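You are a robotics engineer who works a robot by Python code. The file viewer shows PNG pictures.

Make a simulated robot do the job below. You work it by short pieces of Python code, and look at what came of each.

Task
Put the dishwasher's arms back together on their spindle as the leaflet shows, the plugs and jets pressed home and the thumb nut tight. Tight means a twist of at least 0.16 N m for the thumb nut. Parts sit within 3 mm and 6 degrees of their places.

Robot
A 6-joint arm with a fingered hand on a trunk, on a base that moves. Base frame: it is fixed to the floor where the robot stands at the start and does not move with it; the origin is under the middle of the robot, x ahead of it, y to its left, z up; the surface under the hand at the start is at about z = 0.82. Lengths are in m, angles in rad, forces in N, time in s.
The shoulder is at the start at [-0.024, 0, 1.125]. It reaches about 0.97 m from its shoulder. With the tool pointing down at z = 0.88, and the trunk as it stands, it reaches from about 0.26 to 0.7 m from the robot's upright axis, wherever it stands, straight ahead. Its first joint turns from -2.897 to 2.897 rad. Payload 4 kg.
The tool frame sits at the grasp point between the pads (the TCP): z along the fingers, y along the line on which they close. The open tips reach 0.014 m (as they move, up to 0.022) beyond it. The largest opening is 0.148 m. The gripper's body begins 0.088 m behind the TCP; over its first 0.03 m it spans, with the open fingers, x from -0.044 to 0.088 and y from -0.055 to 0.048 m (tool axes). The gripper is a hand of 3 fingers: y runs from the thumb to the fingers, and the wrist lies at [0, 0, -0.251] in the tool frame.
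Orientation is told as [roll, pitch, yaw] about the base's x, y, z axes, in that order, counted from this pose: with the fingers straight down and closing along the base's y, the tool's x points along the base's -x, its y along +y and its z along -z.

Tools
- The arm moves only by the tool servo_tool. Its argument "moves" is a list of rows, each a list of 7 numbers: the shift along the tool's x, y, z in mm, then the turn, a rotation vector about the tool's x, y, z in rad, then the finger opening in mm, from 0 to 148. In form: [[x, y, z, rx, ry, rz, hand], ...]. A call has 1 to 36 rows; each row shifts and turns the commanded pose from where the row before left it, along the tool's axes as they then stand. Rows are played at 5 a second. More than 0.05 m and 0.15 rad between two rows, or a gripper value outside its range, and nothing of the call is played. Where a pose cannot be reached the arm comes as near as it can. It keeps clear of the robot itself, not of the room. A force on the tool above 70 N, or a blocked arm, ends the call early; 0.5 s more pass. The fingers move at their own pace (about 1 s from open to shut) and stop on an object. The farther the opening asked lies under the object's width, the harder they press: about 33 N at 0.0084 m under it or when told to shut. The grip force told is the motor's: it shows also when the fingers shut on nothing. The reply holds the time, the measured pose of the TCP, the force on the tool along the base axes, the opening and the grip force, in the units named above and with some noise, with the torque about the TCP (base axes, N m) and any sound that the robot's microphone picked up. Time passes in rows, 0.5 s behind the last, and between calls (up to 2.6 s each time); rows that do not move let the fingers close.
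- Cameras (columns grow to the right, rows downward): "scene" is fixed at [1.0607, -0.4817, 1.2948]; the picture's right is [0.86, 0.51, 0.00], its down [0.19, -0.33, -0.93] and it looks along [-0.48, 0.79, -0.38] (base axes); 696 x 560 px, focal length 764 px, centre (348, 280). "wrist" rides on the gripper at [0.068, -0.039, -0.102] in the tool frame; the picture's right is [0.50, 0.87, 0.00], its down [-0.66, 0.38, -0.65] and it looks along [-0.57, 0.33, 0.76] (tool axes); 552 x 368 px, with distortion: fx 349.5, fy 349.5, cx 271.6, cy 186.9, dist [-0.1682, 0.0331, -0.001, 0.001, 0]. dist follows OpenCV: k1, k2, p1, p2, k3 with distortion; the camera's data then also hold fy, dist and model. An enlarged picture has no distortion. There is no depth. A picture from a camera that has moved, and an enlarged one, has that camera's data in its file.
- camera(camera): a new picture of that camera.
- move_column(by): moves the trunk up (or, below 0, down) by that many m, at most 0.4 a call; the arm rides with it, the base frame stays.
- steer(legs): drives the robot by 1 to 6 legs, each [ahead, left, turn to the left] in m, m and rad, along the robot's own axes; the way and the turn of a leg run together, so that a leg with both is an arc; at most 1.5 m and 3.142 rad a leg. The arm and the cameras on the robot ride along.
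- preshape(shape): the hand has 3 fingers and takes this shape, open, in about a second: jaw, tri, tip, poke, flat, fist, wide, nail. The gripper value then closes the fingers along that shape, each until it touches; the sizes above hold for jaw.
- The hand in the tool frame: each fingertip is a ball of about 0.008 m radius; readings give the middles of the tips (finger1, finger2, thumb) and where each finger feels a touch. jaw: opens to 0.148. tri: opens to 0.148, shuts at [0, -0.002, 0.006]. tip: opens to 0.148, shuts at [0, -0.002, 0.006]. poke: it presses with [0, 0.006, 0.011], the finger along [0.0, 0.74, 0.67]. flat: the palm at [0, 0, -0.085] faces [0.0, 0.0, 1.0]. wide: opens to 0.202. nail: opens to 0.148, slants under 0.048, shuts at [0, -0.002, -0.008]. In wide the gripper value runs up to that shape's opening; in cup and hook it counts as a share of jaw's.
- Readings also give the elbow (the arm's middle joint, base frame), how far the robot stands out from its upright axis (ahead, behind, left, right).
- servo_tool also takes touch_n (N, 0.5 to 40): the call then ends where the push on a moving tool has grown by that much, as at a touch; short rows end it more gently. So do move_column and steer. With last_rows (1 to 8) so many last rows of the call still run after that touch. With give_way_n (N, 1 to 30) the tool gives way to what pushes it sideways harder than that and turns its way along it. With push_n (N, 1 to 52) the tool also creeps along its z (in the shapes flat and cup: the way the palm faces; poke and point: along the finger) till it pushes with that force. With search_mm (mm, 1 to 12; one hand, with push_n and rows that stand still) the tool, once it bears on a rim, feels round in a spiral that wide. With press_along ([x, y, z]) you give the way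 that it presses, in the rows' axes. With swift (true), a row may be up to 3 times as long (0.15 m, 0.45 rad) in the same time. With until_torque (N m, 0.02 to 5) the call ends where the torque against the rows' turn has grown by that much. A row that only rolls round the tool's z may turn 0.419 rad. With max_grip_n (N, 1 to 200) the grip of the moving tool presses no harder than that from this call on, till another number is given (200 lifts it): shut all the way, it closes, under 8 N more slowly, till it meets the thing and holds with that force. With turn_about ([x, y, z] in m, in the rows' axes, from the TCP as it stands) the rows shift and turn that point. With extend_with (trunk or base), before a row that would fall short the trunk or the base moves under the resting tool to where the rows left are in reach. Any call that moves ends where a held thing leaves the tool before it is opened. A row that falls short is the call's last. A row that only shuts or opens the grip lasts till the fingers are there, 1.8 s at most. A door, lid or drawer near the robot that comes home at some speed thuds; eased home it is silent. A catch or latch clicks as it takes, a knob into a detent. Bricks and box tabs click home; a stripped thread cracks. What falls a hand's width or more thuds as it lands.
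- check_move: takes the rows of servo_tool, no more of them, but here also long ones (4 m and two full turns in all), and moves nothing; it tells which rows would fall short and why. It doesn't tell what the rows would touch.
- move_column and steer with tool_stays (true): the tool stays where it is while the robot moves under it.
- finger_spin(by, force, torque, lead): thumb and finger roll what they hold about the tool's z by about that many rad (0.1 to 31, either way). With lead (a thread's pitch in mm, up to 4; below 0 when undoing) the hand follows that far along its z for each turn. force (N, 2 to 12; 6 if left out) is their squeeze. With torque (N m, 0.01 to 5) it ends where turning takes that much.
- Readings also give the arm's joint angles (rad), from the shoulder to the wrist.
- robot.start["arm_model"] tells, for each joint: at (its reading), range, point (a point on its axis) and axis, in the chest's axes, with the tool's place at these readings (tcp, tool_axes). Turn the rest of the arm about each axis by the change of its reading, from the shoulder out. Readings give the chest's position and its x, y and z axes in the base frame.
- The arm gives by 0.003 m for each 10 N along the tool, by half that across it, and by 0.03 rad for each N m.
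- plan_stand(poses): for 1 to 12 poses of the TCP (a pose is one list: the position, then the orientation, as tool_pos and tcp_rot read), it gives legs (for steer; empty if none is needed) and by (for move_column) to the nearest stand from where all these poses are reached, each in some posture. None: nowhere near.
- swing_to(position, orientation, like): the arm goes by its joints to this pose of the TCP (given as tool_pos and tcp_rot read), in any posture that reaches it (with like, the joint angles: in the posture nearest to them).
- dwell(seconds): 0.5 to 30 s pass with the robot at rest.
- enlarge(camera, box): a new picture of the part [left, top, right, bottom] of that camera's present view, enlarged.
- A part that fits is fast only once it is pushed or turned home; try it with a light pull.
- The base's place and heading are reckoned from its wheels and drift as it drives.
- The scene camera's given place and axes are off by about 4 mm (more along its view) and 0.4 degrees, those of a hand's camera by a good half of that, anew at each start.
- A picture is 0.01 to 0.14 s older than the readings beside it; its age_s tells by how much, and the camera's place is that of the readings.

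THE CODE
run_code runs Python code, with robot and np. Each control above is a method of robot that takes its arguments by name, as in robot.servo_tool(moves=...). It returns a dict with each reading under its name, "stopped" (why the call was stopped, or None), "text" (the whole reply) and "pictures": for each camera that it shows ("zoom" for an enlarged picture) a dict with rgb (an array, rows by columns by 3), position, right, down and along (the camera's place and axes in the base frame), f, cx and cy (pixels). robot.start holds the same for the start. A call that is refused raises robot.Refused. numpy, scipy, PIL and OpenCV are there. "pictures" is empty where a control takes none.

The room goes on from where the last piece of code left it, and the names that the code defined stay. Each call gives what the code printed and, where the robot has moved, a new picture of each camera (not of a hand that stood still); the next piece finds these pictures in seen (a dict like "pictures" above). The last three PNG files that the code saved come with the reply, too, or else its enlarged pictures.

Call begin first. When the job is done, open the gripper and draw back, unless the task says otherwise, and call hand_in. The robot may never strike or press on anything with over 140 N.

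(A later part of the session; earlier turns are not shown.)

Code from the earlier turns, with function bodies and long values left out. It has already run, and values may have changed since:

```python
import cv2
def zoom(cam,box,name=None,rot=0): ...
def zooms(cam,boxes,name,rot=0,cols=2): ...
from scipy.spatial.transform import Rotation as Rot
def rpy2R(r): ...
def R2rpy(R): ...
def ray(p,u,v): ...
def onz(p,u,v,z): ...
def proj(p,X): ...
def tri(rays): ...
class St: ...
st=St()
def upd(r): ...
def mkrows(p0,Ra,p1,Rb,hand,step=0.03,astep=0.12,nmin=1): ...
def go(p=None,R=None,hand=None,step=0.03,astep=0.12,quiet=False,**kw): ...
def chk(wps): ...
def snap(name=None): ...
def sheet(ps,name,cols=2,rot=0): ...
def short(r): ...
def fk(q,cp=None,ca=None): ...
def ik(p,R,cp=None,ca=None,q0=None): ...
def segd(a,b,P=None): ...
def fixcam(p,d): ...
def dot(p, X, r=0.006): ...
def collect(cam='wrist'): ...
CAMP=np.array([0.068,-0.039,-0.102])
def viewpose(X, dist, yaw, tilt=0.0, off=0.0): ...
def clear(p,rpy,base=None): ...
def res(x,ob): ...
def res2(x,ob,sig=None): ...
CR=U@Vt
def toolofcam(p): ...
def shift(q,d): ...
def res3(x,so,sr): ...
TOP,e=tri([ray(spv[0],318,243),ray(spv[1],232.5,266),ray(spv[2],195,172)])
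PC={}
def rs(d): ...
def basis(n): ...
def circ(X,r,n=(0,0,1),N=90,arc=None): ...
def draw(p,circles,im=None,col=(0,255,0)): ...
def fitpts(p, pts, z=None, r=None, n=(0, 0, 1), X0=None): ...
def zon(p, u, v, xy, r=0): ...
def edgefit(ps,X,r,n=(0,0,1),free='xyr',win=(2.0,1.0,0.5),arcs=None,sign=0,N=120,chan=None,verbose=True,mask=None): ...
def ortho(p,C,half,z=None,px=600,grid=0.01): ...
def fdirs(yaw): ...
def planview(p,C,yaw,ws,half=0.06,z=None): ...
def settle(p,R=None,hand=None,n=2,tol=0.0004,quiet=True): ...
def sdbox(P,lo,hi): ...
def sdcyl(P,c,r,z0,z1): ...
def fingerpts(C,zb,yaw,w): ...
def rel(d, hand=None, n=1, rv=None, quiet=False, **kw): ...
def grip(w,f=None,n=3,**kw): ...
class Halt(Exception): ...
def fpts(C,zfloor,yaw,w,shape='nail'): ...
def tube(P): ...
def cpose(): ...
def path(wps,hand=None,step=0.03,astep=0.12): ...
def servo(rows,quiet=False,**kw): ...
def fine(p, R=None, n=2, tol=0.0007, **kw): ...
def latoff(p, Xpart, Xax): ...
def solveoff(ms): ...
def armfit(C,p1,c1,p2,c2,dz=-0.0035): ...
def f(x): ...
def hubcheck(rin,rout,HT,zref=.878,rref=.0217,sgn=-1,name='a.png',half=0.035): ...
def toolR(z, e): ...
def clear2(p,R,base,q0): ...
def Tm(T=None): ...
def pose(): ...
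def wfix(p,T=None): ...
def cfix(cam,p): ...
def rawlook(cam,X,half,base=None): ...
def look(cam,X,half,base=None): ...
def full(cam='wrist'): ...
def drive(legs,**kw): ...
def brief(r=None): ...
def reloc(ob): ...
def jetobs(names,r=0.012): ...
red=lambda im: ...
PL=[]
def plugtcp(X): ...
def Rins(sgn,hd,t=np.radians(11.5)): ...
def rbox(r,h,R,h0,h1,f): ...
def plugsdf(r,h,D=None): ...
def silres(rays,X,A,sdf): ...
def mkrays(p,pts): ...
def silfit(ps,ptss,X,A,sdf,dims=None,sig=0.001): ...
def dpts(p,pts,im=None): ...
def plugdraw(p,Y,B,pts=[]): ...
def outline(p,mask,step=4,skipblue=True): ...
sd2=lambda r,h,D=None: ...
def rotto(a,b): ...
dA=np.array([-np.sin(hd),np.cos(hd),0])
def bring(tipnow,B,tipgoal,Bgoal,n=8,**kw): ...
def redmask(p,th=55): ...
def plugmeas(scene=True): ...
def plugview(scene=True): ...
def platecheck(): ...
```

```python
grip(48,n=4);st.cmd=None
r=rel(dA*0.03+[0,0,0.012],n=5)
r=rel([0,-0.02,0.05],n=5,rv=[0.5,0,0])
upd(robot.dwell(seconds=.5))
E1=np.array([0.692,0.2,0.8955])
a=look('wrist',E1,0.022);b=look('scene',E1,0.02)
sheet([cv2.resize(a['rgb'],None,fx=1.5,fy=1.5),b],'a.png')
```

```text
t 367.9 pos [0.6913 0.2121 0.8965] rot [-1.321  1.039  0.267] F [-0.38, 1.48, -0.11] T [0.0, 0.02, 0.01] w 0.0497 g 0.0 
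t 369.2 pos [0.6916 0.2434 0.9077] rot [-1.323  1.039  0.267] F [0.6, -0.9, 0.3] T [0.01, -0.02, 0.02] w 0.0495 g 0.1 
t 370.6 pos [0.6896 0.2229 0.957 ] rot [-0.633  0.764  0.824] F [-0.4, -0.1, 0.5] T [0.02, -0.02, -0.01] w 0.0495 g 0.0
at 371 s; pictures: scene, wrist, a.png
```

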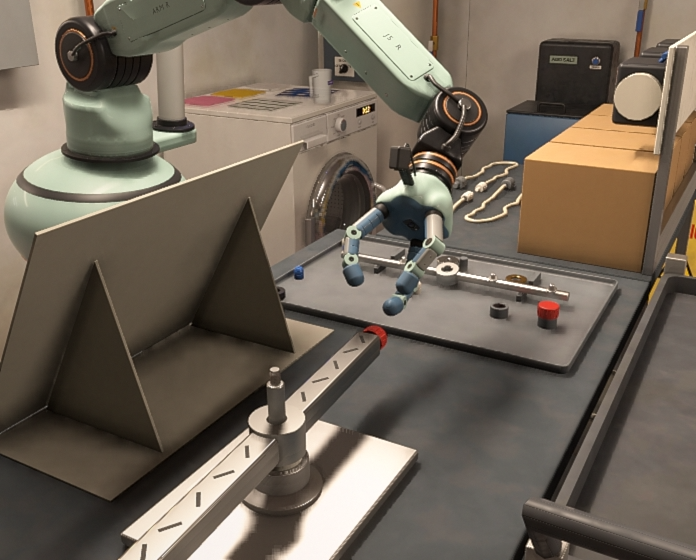

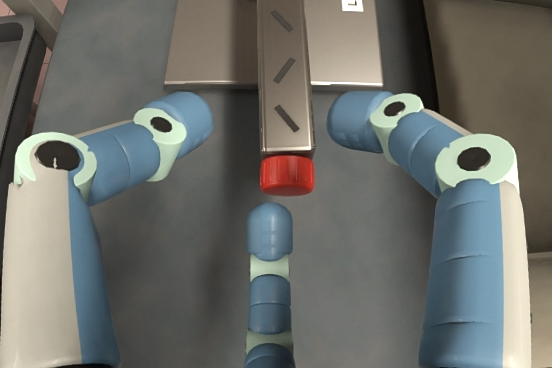

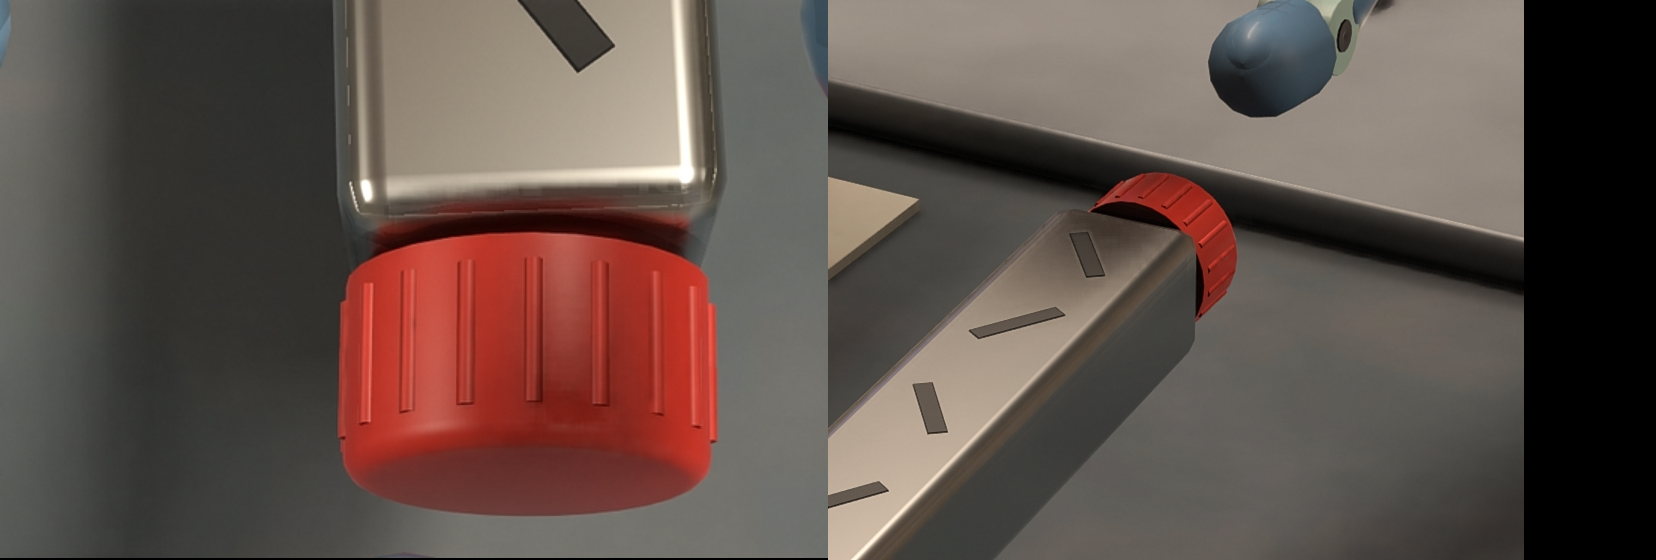

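```python
c=full()['position'];print(c)
rel([0,-(c[1]-0.199),0.0],n=4,quiet=True);upd(robot.dwell(seconds=.5))
a=look('wrist',[0.688,0.2,0.9],0.02);print(a['position'])
sheet([cv2.resize(a['rgb'],None,fx=2,fy=2),ortho(a,np.array([0.688,0.203,0.905]),0.025,px=744,grid=0.005)[0]],'a.png')
```

```text
[0.6842 0.2594 1.0821]
[0.6839 0.1993 1.0814]
at 373 s; pictures: scene, wrist
```

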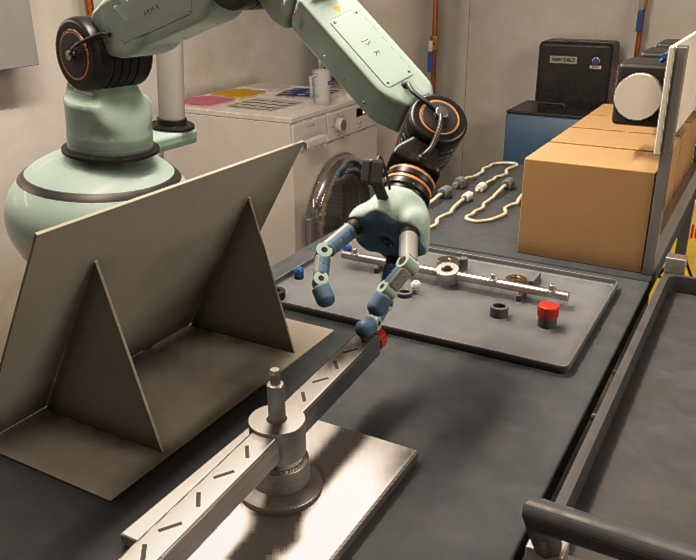

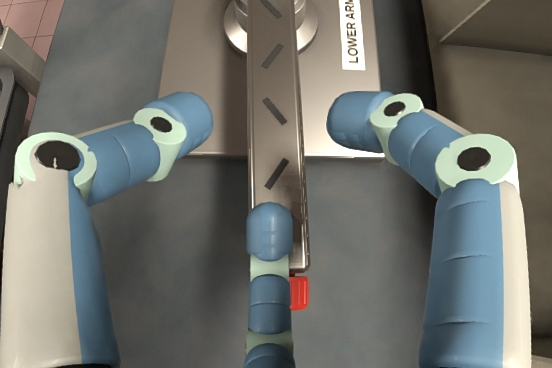

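```python
rel([0,0,0.03],n=3,quiet=True)
def campose(X,dist,along,down,off=0.):
    # tool pose whose camera sits at X - dist*along; off turns the picture so that X lies above its centre
    al=np.array(along,float);al/=np.linalg.norm(al);dn=np.array(down,float);dn-=al*(dn@al);dn/=np.linalg.norm(dn);rt=np.cross(dn,al)
    Rc=Rot.from_rotvec(-rt*off).as_matrix()@np.stack([rt,dn,al],1);R=Rc@CR.T
    return np.array(X)-dist*al-R@CAMP,R
p,R=campose([0.688,0.2,0.905],0.2,[0,0,-1],[0,1,0],0.15);print(p,R2rpy(R))
go(p,R,hand=100);upd(robot.dwell(seconds=.5))
a=look('wrist',[0.688,0.2,0.9],0.02);print(a['position'])
sheet([ortho(a,np.array([0.688,0.203,0.905]),0.025,px=700,grid=0.005)[0]],'b.png',1)
```

```text
[0.6882 0.2118 0.9769] [-0.306   0.4808  0.9714]
t 375.0 pos [0.6896 0.2104 0.9768] rot [-0.315  0.48   0.968] F [0.0, 0.2, -0.2] T [0.01, -0.01, 0.0] w 0.0983 g 0.0 
[0.6888 0.1985 1.1073]
at 375 s; pictures: scene, wrist, b.png
```

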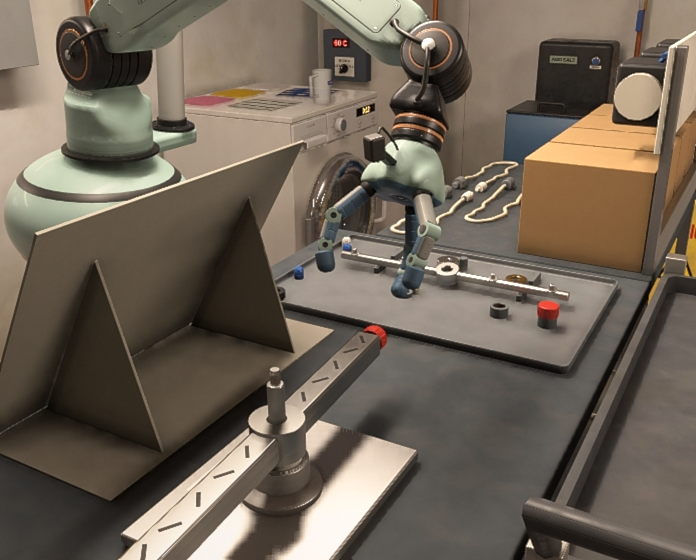

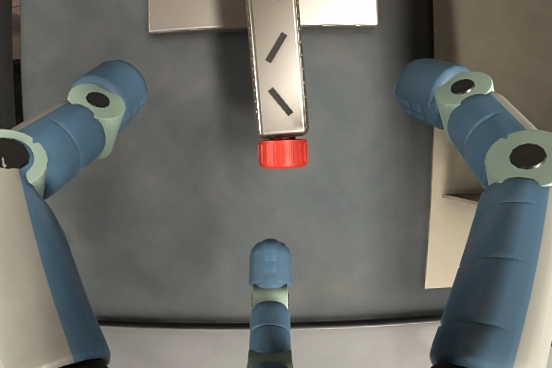

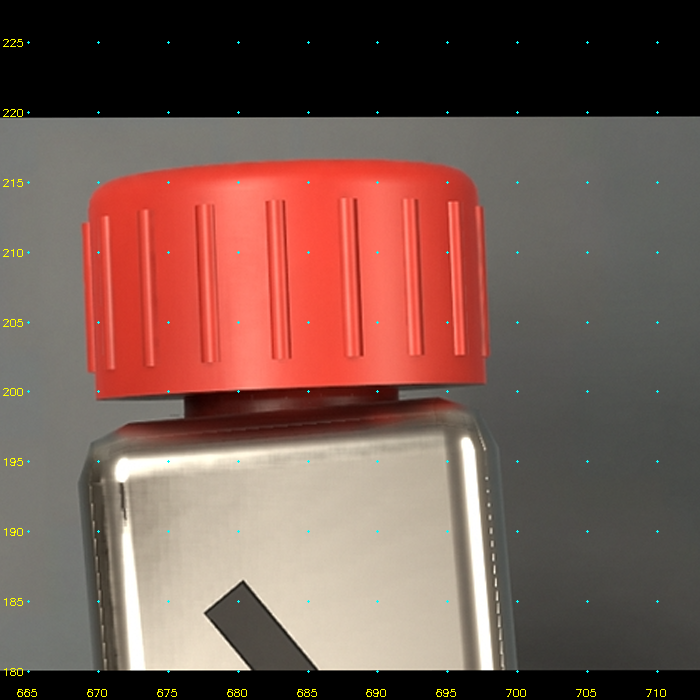

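```python
q=look('scene',TOP+[0,-.004,0],0.01);Xt,_=edgefit([q],TOP+[0,-.0037,0],.004,free='xy',win=(2,1,.4));TOP=Xt.copy();AX=TOP[:2].copy()
F1=np.array([0.6832,0.2162,0.8955]);hd=np.arctan2(AX[0]-F1[0],F1[1]-AX[1]);print(hd);dA=np.array([-np.sin(hd),np.cos(hd),0])
Rp=Rins(1,hd,np.radians(6))
servo(path([([0.685,0.27,0.96],None),(F1+dA*0.04+[0,0,0.004],Rp)],hand=0,step=0.02,astep=0.1),max_grip_n=33)
fine(F1+dA*0.022+[0,0,0.001],Rp)
a=look('wrist',F1,0.025);b=look('scene',F1,0.02)
sheet([cv2.resize(a['rgb'],None,fx=1.5,fy=1.5),b],'a.png')
```

```text
circle [ 0.7009 -0.0055  0.9633] r 4.00 mm inl 114 / 120
0.07987448547814498
t 378.8 pos [0.6812 0.2561 0.899 ] rot [-1.371  1.037  0.25 ] F [0.0, -0.8, -0.1] T [-0.02, -0.02, 0.01] w 0.0071 g 0.1 
t 380.4 pos [0.6817 0.2379 0.8958] rot [-1.354  1.037  0.266] F [0.4, 0.5, -0.7] T [0.02, 0.01, 0.0] w 0.0001 g 33.4
at 380 s; pictures: scene, wrist, a.png
```

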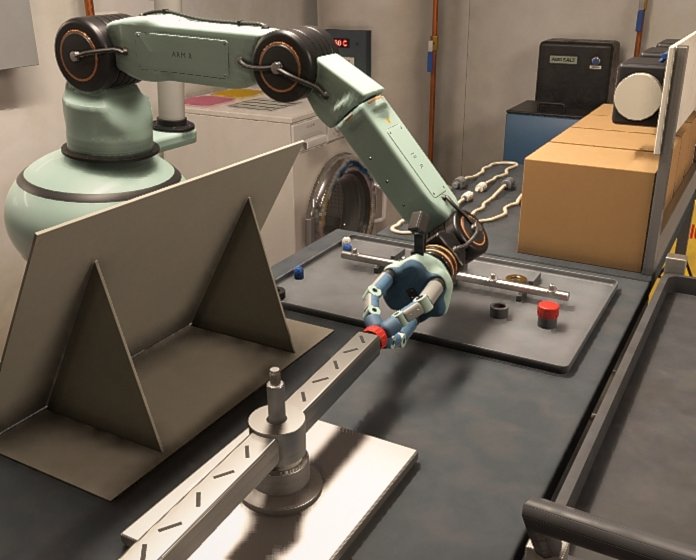

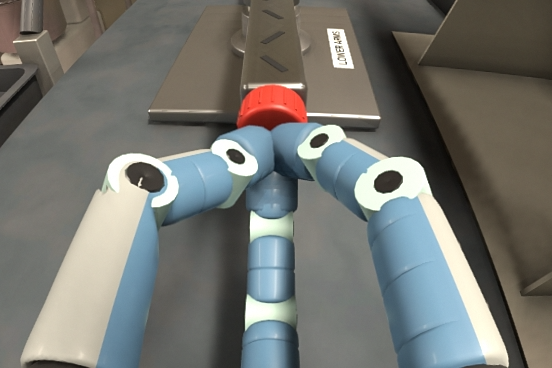

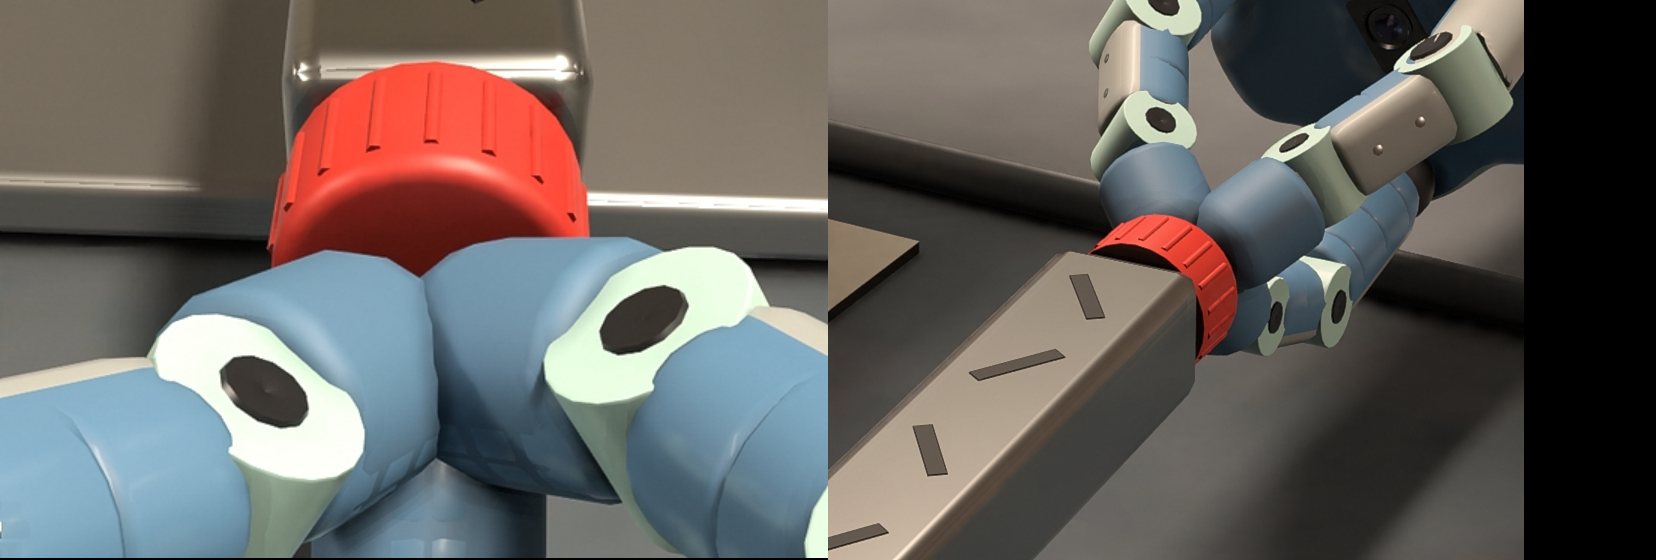

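```python
def topnow():
    q=look('scene',TOP,0.012);X,_=edgefit([q],TOP,.004,free='xy',win=(2,1,.4),verbose=False);return X
r=rel(-dA*0.012,n=10,touch_n=3)
for i in range(8):
    r=rel(-dA*(0.004 if i<3 else 0.002),n=3);X=topnow();print('   top moved',(X-TOP)*1000)
    if r['wrist_force'][1]>23 or np.linalg.norm(X-TOP)>0.001: break
b=look('scene',F1,0.02)
rel(dA*0.04,n=10)
b2=look('scene',F1,0.02);sheet([b,b2],'a.png')
```

```text
t 382.4 pos [0.6814 0.2316 0.8963] rot [-1.354  1.037  0.264] F [0.4, 0.9, 0.3] T [-0.02, -0.01, 0.0] w 0.0001 g 33.1 STOP stopped in row 8: the force on the tool changed by as much as was asked; the commanded pose now lies on the row's line, as far along as the tool got
t 383.3 pos [0.6806 0.2312 0.8971] rot [-1.359  1.041  0.262] F [-1.2, 8.2, 1.1] T [-0.07, 0.02, 0.01] w 0.0001 g 32.5 
   top moved [-0.0077  0.0184  0.    ]
t 384.1 pos [0.6832 0.2305 0.8955] rot [-1.361  1.041  0.261] F [-2.3, 12.1, 0.6] T [-0.08, 0.02, -0.02] w 0.0001 g 33.2 
   top moved [-0.0074  0.015   0.    ]
t 385.0 pos [0.6843 0.2296 0.8967] rot [-1.364  1.039  0.263] F [-0.8, 19.4, 0.2] T [-0.09, 0.0, -0.03] w 0.0001 g 32.6 
   top moved [-0.009   0.0111  0.    ]
t 386.1 pos [0.6845 0.2294 0.8972] rot [-1.362  1.04   0.265] F [-1.7, 23.8, -0.6] T [-0.08, 0.02, -0.01] w 0.0001 g 33.2 
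   top moved [-0.0116  0.0099  0.    ]
t 388.5 pos [0.6803 0.2599 0.8953] rot [-1.355  1.039  0.267] F [0.2, -0.3, 0.4] T [-0.04, 0.03, 0.01] w 0.0001 g 32.4
at 389 s; pictures: scene, wrist, a.png
```

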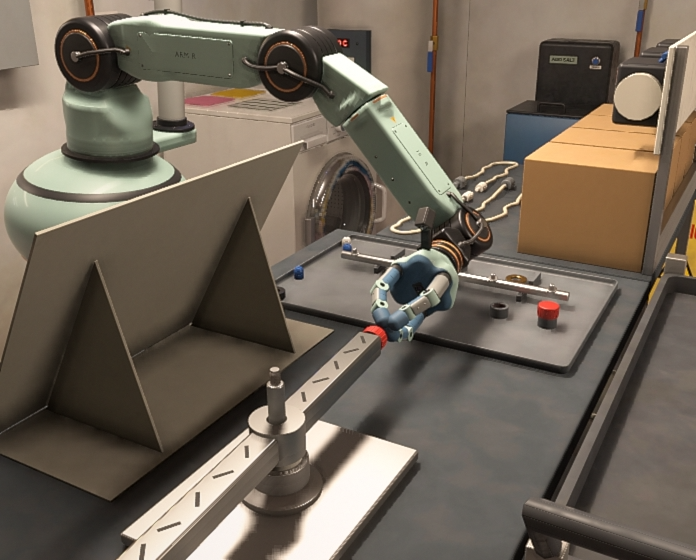

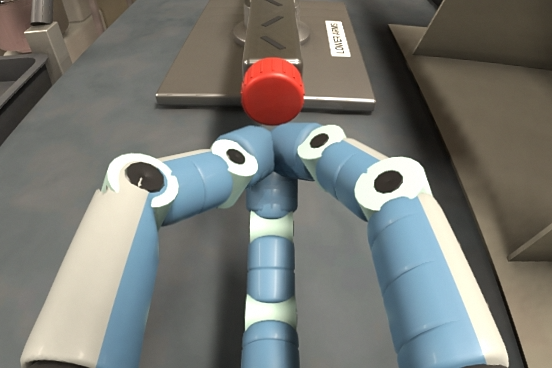

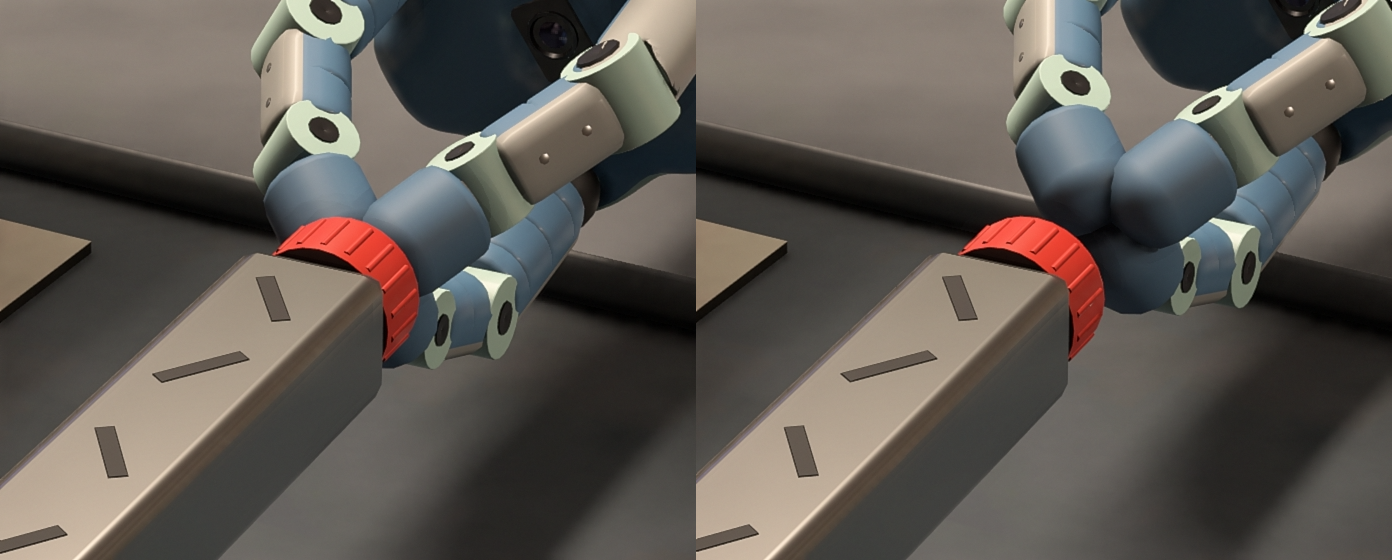

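```python
p,R=campose([0.684,0.2,0.905],0.2,[0,0,-1],[0,1,0],0.15)
servo(path([([0.682,0.275,0.95],None),(p,R)],hand=80,step=0.02));upd(robot.dwell(seconds=.5))
a=look('wrist',[0.684,0.2,0.9],0.02);print(a['position'])
sheet([ortho(a,np.array([0.684,0.203,0.905]),0.025,px=700,grid=0.005)[0]],'b.png',1)
```

```text
t 391.2 pos [0.682  0.2005 0.9763] rot [-0.303  0.481  0.973] F [-0.3, 0.4, 0.5] T [0.0, 0.0, -0.02] w 0.0798 g 0.0 
[0.682  0.1883 1.107 ]
at 392 s; pictures: scene, wrist, b.png
```

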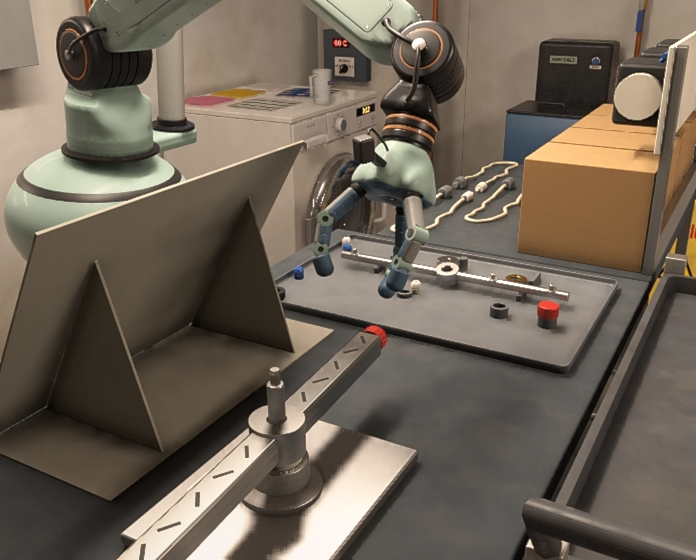

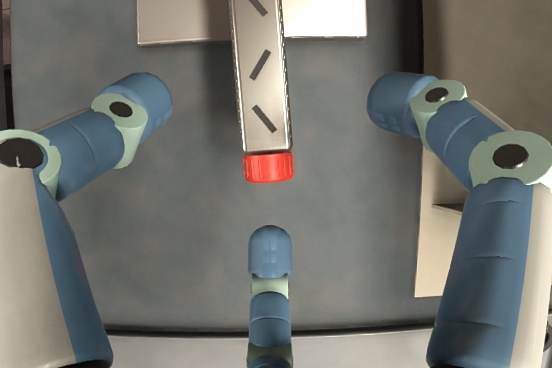

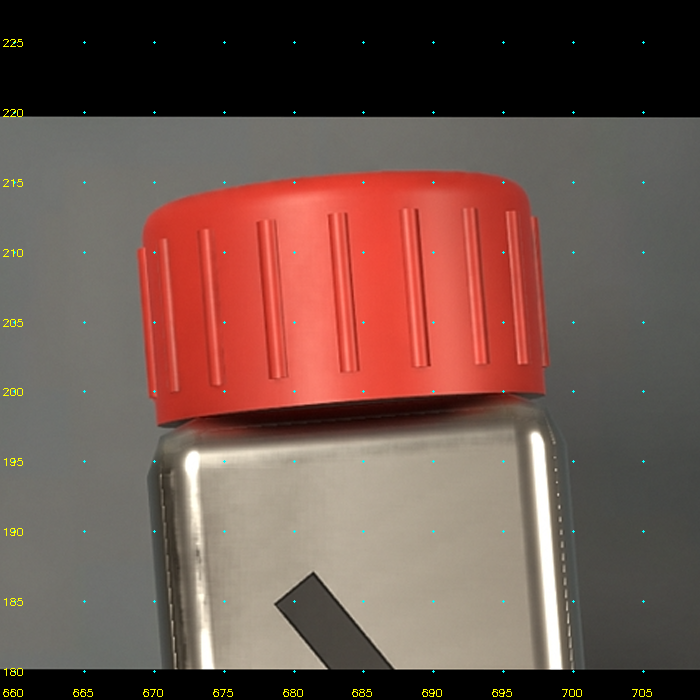

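```python
def servo(rows,quiet=False,**kw):
    for i in range(0,len(rows),36):
        p,R=cpose()
        r=upd(robot.servo_tool(moves=rows[i:i+36],**kw)); st.hand=rows[i:i+36][-1][6]
        for row in rows[i:i+36]:
            p=p+R@np.array(row[:3])/1000;R=R@Rot.from_rotvec(row[3:6]).as_matrix()
        st.cmd=(p,R)
        free=np.linalg.norm(r['wrist_force'])<5.5
        if r['stopped'] or short(r) or any(k in kw for k in('push_n','give_way_n','turn_about')) or (free and np.linalg.norm(p-pose()[0])>0.003): st.cmd=None
        if r['stopped'] or short(r) or 'heard' in r: quiet=False
        if r['stopped'] or short(r): break
    if not quiet: brief()
    s=r['stopped'] or ''
    if short(r) or (s and 'as much as was asked' not in s and not kw.get('search_mm') and not kw.get('until_torque')): raise Halt(s or 'short')
    return r
st.cmd=None
t=np.radians(14);Rpick=toolR([np.sin(t),0,-np.cos(t)],[-1,0,0]);G=plugtcp(PL[1])+[0,0,0.0005]
wps=[([0.70,0.36,0.99],[0,0,0.6]),([0.76,0.485,0.94],Rpick),(G+[0,0,0.035],Rpick),(G,Rpick)]
print(robot.check_move(moves=path(wps,step=0.1,astep=0.25))['text'])
```

```text
every row is in reach
fingertips at the last pose, as now bent (base frame): [[0.785, 0.532, 0.843], [0.854, 0.491, 0.861], [0.785, 0.449, 0.843]]
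at 392 s; pictures: scene, wrist
```

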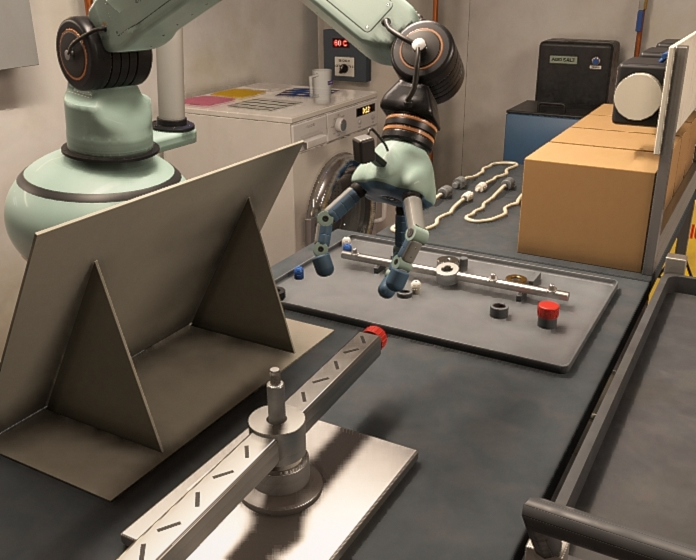

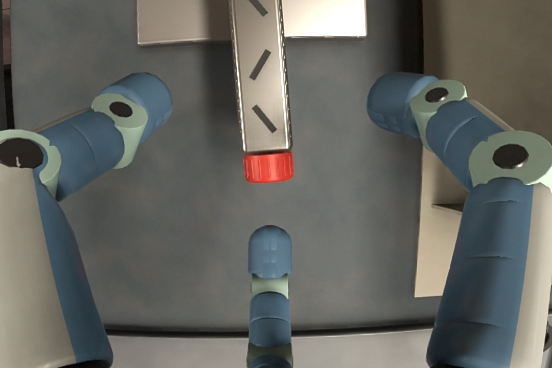

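```python
servo(path(wps[:3],hand=50,step=0.025));fine(G+[0,0,0.025],Rpick)
r=rel(G-pose()[0],n=8,touch_n=3)
a=look('wrist',PL[1],0.035);b=look('scene',PL[1],0.03);sheet([draw(a,[(PL[1],.0125)]),b],'a.png');print(G)
```

```text
t 396.1 pos [0.8043 0.4897 0.8909] rot [ 0.124 -0.207 -0.536] F [0.7, -0.6, -0.5] T [0.0, 0.02, 0.0] w 0.0502 g 0.1 
t 397.5 pos [0.8065 0.4873 0.8795] rot [ 0.127 -0.21  -0.543] F [0.4, -0.2, -1.0] T [0.02, -0.02, 0.01] w 0.0502 g 0.1 
t 399.5 pos [0.8031 0.487  0.8524] rot [ 0.126 -0.211 -0.541] F [-0.3, -0.4, 0.4] T [0.01, 0.01, -0.02] w 0.0502 g 0.0 
[0.8047 0.4878 0.8547]
at 399 s; pictures: scene, wrist, a.png
```

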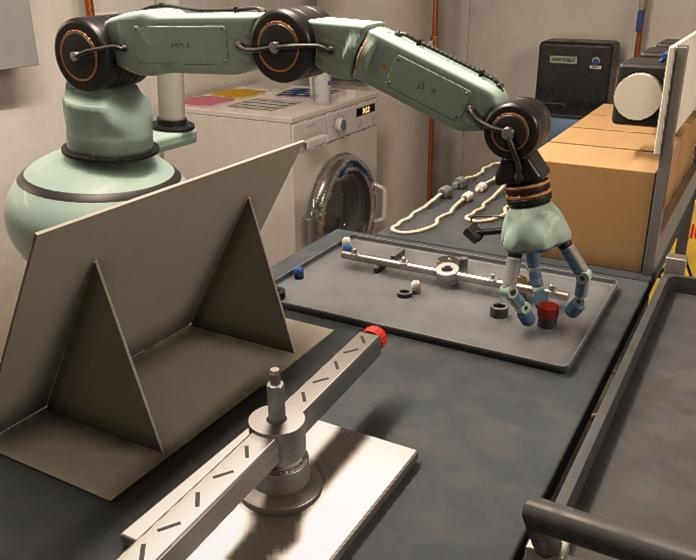

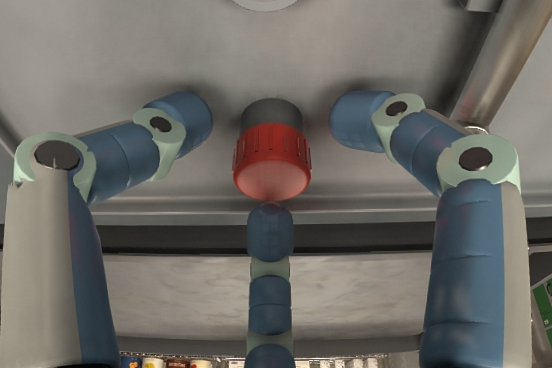

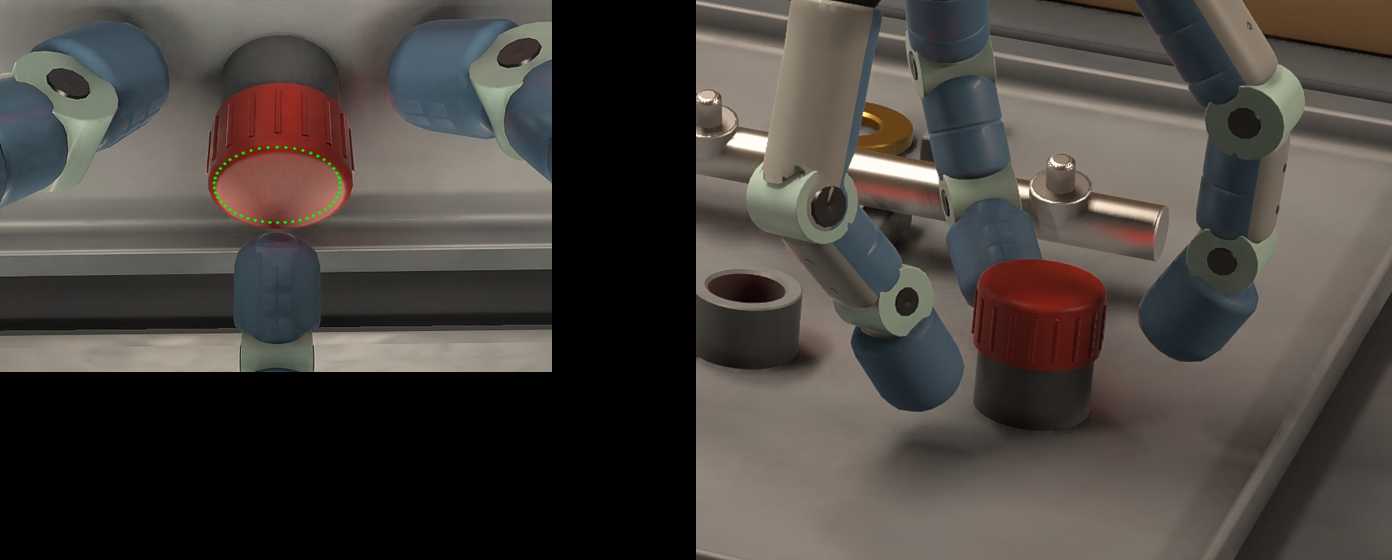

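```python
fine(G+[0,0,0.0005],n=2)
r=grip(0,7,n=8);r=grip(0,18,n=3)
Rg=pose()[1].copy();pg=pose()[0].copy();PT=Rg.T@(PL[1]-pg);PA=Rg.T@np.array([0,0,-1.])
r=rel([0,0,0.03],n=12,touch_n=8)
Rmid=Rot.from_rotvec([0,0,np.pi/2]).as_matrix()@Rpick
servo(path([([0.77,0.48,0.93],None),([0.70,0.42,0.95],Rmid),([0.70,0.30,0.93],Rins(1,0,np.radians(9)))],step=0.02,astep=0.1));upd(robot.dwell(seconds=3))
def plugfit2():
    tp,tR=pose();Y0=tp+tR@PT;B0=tR@PA
    a=look('wrist',Y0+B0*.012,0.024);b=look('scene',Y0+B0*.015,0.02);oa=outline(a,redmask(a,0));ob=outline(b,redmask(b,0))
    Y,B,x=silfit([a,b],[oa,ob],Y0,B0,plugsdf);print('expected',Y0,B0)
    sheet([cv2.resize(plugdraw(a,Y,B,oa),None,fx=1.5,fy=1.5),cv2.resize(plugdraw(b,Y+x[5:8],B,ob)[140:420,190:510],None,fx=2,fy=2)],'a.png')
    return Y,B,x[5:8],a,b
Y,B,sh,a,b=plugfit2()
```

```text
t 400.7 pos [0.8043 0.4893 0.8537] rot [ 0.126 -0.213 -0.541] F [0.9, 0.1, -0.6] T [0.02, -0.04, 0.0] w 0.0502 g 0.0 
t 403.3 pos [0.8042 0.4892 0.8538] rot [ 0.126 -0.213 -0.541] F [-0.24, -0.21, -0.1] T [-0.01, 0.01, -0.01] w 0.0252 g 4.5 
    touch : [[0.0138, 0.0081, 0.0061], [-0.0135, 0.0082, 0.0032], [0.0012, -0.0131, 0.0064]]
t 404.0 pos [0.804  0.4892 0.8537] rot [ 0.126 -0.211 -0.541] F [-0.19, 0.06, -0.38] T [-0.03, 0.01, 0.0] w 0.0256 g 12.5 
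    touch : [[0.0139, 0.0084, 0.0059], [-0.0111, 0.0081, 0.0033], [0.0013, -0.0128, 0.0062]]
t 406.8 pos [0.8059 0.4886 0.883 ] rot [ 0.126 -0.213 -0.541] F [-0.5, 1.3, 0.1] T [-0.01, -0.05, -0.03] w 0.0255 g 12.3 
    touch : [[0.0143, 0.0083, 0.0072], [-0.0122, 0.008, 0.0046], [0.0015, -0.0139, 0.0056]]
t 414.6 pos [0.6984 0.3019 0.9308] rot [-1.261  1.025  0.266] F [-0.7, -0.1, 0.1] T [-0.01, -0.02, -0.01] w 0.0253 g 18.0 
    touch : [[0.0146, 0.0071, 0.0056], [-0.0124, 0.0084, 0.0035], [0.0016, -0.0118, 0.0049]]
fit [0.6959 0.3051 0.9297] [ 0.0169 -0.9997 -0.015 ] 2nd cam shift [ 0.1923  0.1041 -1.3599] inl 0.56 {}
expected [0.7    0.3048 0.9284] [ 0.0018 -0.9962  0.087 ]
at 418 s; pictures: scene, wrist, a.png
```

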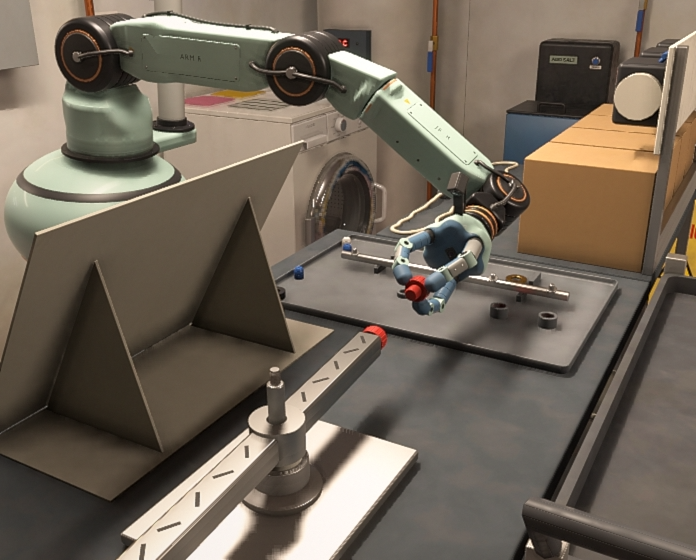

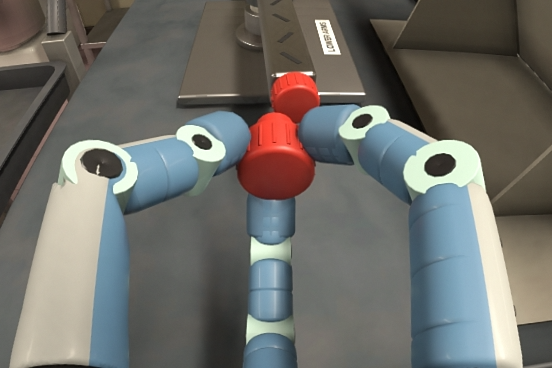

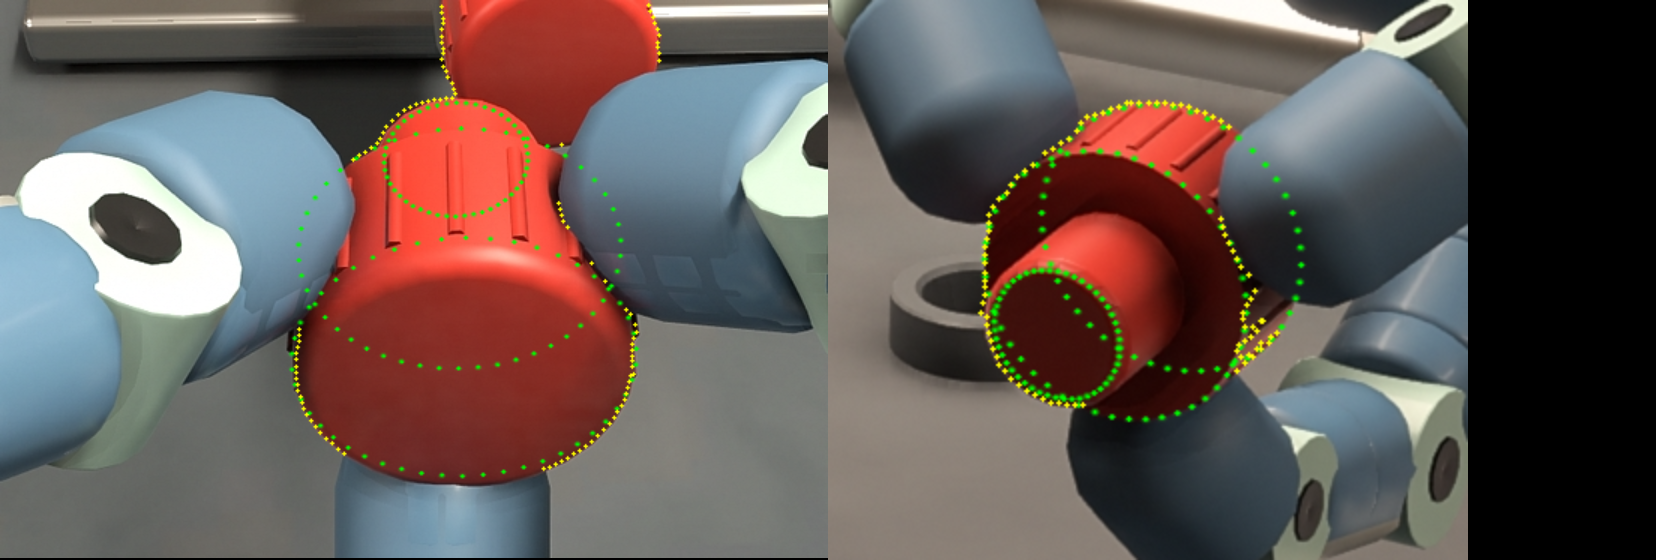

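```python
tp,tR=pose();PT=tR.T@(Y-tp);PA=tR.T@B;print(PT,PA)
ref2=a
servo(path([([0.69,0.42,1.0],[0,0,1.05]),([0.62,0.46,1.16],[0,0,-0.52]),([0.50,0.46,1.18],[0,0,-0.8])],step=0.025,astep=0.11))
drive([[-0.02,0,0],[0,-0.85,0]])
```

```text
[-0.0001  0.0032 -0.003 ] [ 0.1151 -0.0859  0.9896]
t 424.8 pos [0.4962 0.4617 1.1808] rot [ 0.003  0.006 -0.797] F [0.6, 0.1, 0.1] T [0.02, 0.01, -0.01] w 0.0247 g 17.7 
    touch : [[0.0136, 0.0082, 0.0047], [-0.0123, 0.0093, 0.005], [0.0009, -0.0126, 0.0053]]
t 433.8 pos [ 0.4634 -0.4304  1.1819] rot [-0.001  0.006 -0.834] F [0.2, 0.0, -0.2] T [-0.01, 0.01, 0.03] w 0.0241 g 18.0 
    touch : [[0.0126, 0.0075, 0.0051], [-0.0122, 0.0091, 0.0038], [0.0005, -0.012, 0.0056]]
base [0.01, -0.4195, -0.039]
at 434 s; pictures: scene, wrist
```

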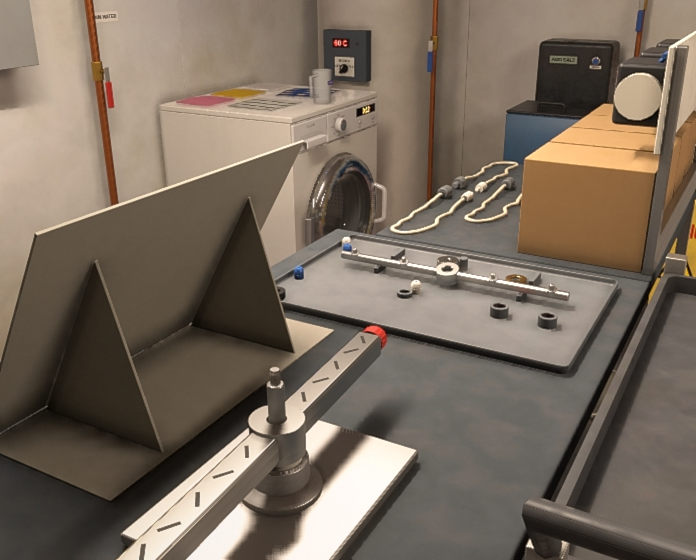

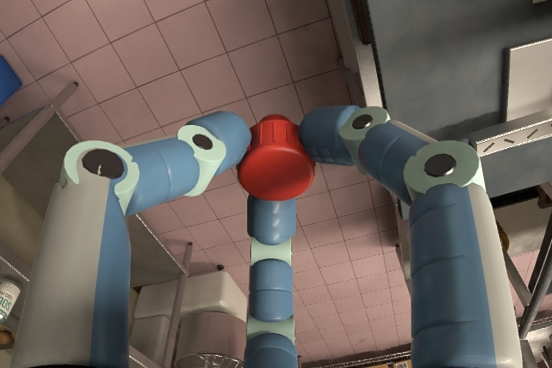

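```python
drive([[0.04,0.01,0.035]])
hd=0.078;dA=np.array([-np.sin(hd),np.cos(hd),0]);E2=np.r_[AX,0.8955]-0.205*dA;print(E2)
RmidM=Rot.from_rotvec([0,0,-np.pi/2]).as_matrix()@Rpick
wps=[([0.66,-0.36,1.05],RmidM),([0.722,-0.32,0.95],Rins(-1,hd,np.radians(9)))]
print(robot.check_move(moves=path(wps+[([0.724,-0.29,0.897],None),([0.718,-0.21,0.897],None)],step=0.1,astep=0.25))['text'])
```

```text
t 435.3 pos [ 0.5019 -0.4041  1.1814] rot [ 0.004  0.007 -0.797] F [0.0, -0.9, -1.3] T [0.03, 0.01, 0.01] w 0.0241 g 17.9 
    touch : [[0.0131, 0.0079, 0.0048], [-0.0127, 0.0088, 0.0043], [0.0009, -0.0123, 0.0058]]
base [0.0486, -0.4103, -0.001]
[ 0.7169 -0.2099  0.8955]
would fall short: row 13, 14, 15 (row 13: the arm is stretched; short by 0.01 m and 0.122 rad; the last pose is in reach with the trunk moved by -0.2 m; with extend_with the robot looks for a place from which the rows are in reach)
fingertips at the last pose, as now bent (base frame): [[0.735, -0.202, 0.906], [0.718, -0.208, 0.876], [0.703, -0.205, 0.904]]
at 435 s; pictures: scene, wrist
```

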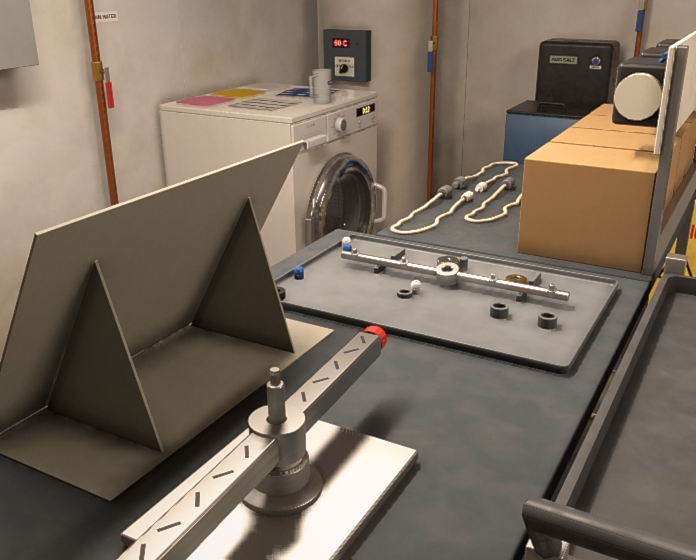

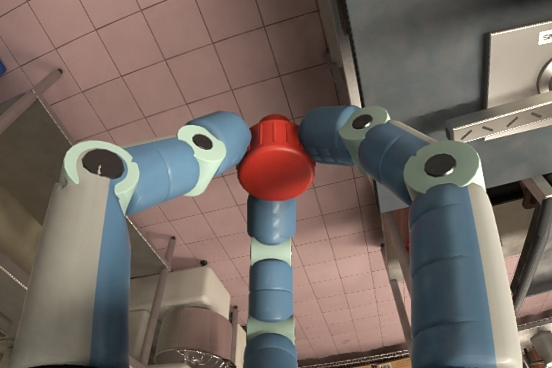

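```python
Wf=full();print(onz(Wf,491,33,.8335),PC['--'],'arm end',onz(Wf,449,127,.909),'table edge',onz(Wf,343,10,.819),onz(Wf,380,205,.819))
for base in([0.05,-0.41],[0.10,-0.50],[0.12,-0.52]):
    for y in(-0.31,-0.21): clear2([0.722,y,0.897],Rins(-1,hd,np.radians(6)),base,[0,1,0,.8,1.3,1.4,0])
```

```text
[ 0.6167 -0.1299  0.8335] [ 0.6146 -0.1214  0.8346] arm end [ 0.6995 -0.2203  0.909 ] table edge [ 0.549  -0.3216  0.819 ] [ 0.9068 -0.3057  0.819 ]
[ 0.722 -0.31   0.897] err 0.0245 q [0.21 1.71 0.   0.21 1.37 1.74 0.06] forearm 0.408 hand 0.347 wrist [ 0.7116 -0.5549  0.9337]
[ 0.722 -0.21   0.897] err 0.0142 q [0.07 1.71 0.   0.21 1.42 1.63 0.07] forearm 0.352 hand 0.294 wrist [ 0.7239 -0.458   0.9293]
[ 0.722 -0.31   0.897] err 0.0000 q [ 0.09  1.47  0.    0.77  1.39  1.62 -0.24] forearm 0.449 hand 0.347 wrist [ 0.7414 -0.5586  0.9233]
[ 0.722 -0.21   0.897] err 0.0000 q [-0.06  1.46  0.    0.78  1.48  1.51 -0.23] forearm 0.385 hand 0.294 wrist [ 0.7414 -0.4586  0.9233]
[ 0.722 -0.31   0.897] err 0.0000 q [ 0.06  1.4   0.    0.94  1.4   1.59 -0.34] forearm 0.458 hand 0.347 wrist [ 0.7414 -0.5586  0.9233]
[ 0.722 -0.21   0.897] err 0.0000 q [-0.1   1.4   0.    0.93  1.51  1.48 -0.32] forearm 0.391 hand 0.294 wrist [ 0.7414 -0.4586  0.9233]
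at 435 s; pictures: none, as the robot has not moved
```

```python
drive([[0.0,-0.10,0],[0.05,0,0]])
E2=onz(Wf,449,127,.909)*[1,1,0]+[-0.002,0.007,0.8955];hd=np.arctan2(E2[0]-AX[0],AX[1]-E2[1]);print(E2,hd)
dA=np.array([-np.sin(hd),np.cos(hd),0])
wps=[([0.66,-0.38,1.05],RmidM),(E2-dA*0.10+[0,0,.04],Rins(-1,hd,np.radians(9)))]
txt=robot.check_move(moves=path(wps+[(E2-dA*0.08,None),(E2,None)],step=0.1,astep=0.25))['text'];print(txt)
if 'every row' in txt:
    servo(path(wps,step=0.025,astep=0.11));upd(robot.dwell(seconds=.5))
```

```text
t 437.9 pos [ 0.5513 -0.5092  1.1813] rot [ 0.001  0.005 -0.802] F [-1.2, 1.0, 0.2] T [0.01, -0.01, 0.01] w 0.0243 g 18.2 
    touch : [[0.0138, 0.0079, 0.0043], [-0.0126, 0.0087, 0.0039], [0.0015, -0.0118, 0.0055]]
base [0.0927, -0.5133, -0.005]
[ 0.6975 -0.2133  0.8955] -0.01667253441071742
every row is in reach
fingertips at the last pose, as now bent (base frame): [[0.715, -0.205, 0.906], [0.699, -0.21, 0.875], [0.683, -0.205, 0.904]]
t 444.1 pos [ 0.6963 -0.3137  0.9363] rot [-1.266  1.029 -2.891] F [-0.4, -0.1, -0.5] T [0.02, 0.03, 0.0] w 0.0245 g 17.4 
    touch : [[0.0137, 0.0072, 0.0053], [-0.0115, 0.0082, 0.0044], [0.001, -0.0123, 0.0053]]
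at 445 s; pictures: scene, wrist
```

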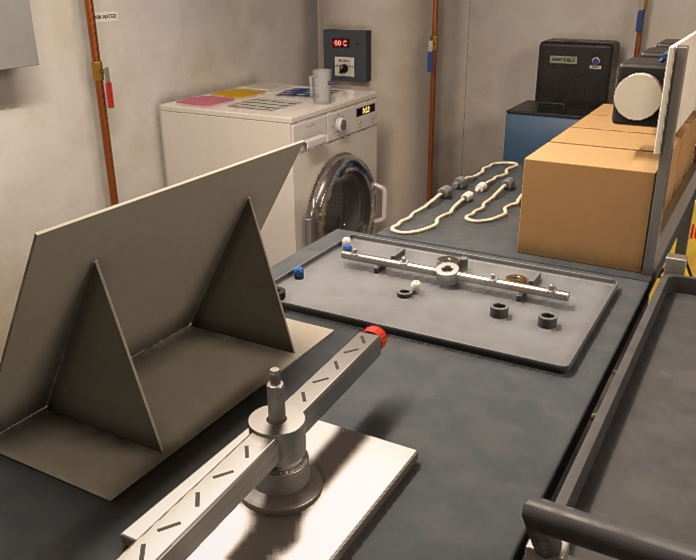

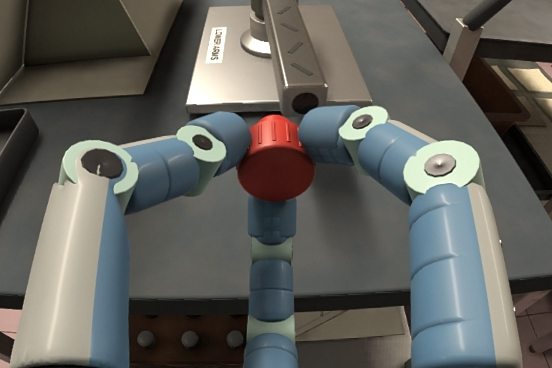

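```python
Wf=full();X=onz(Wf,306,103,.8955);print(X)
h1=look('wrist',X,0.02);h2=fixcam(zoom('wrist',[215,0,365,100]),np.zeros(6));h2=wfix(zoom('wrist',[215,0,365,100]))
sheet([cv2.resize(h1['rgb'],None,fx=1.5,fy=1.5),cv2.resize(h2['rgb'],None,fx=1.5,fy=1.5)],'a.png')
```

```text
[ 0.721  -0.2172  0.8955]
at 445 s; pictures: a.png
```

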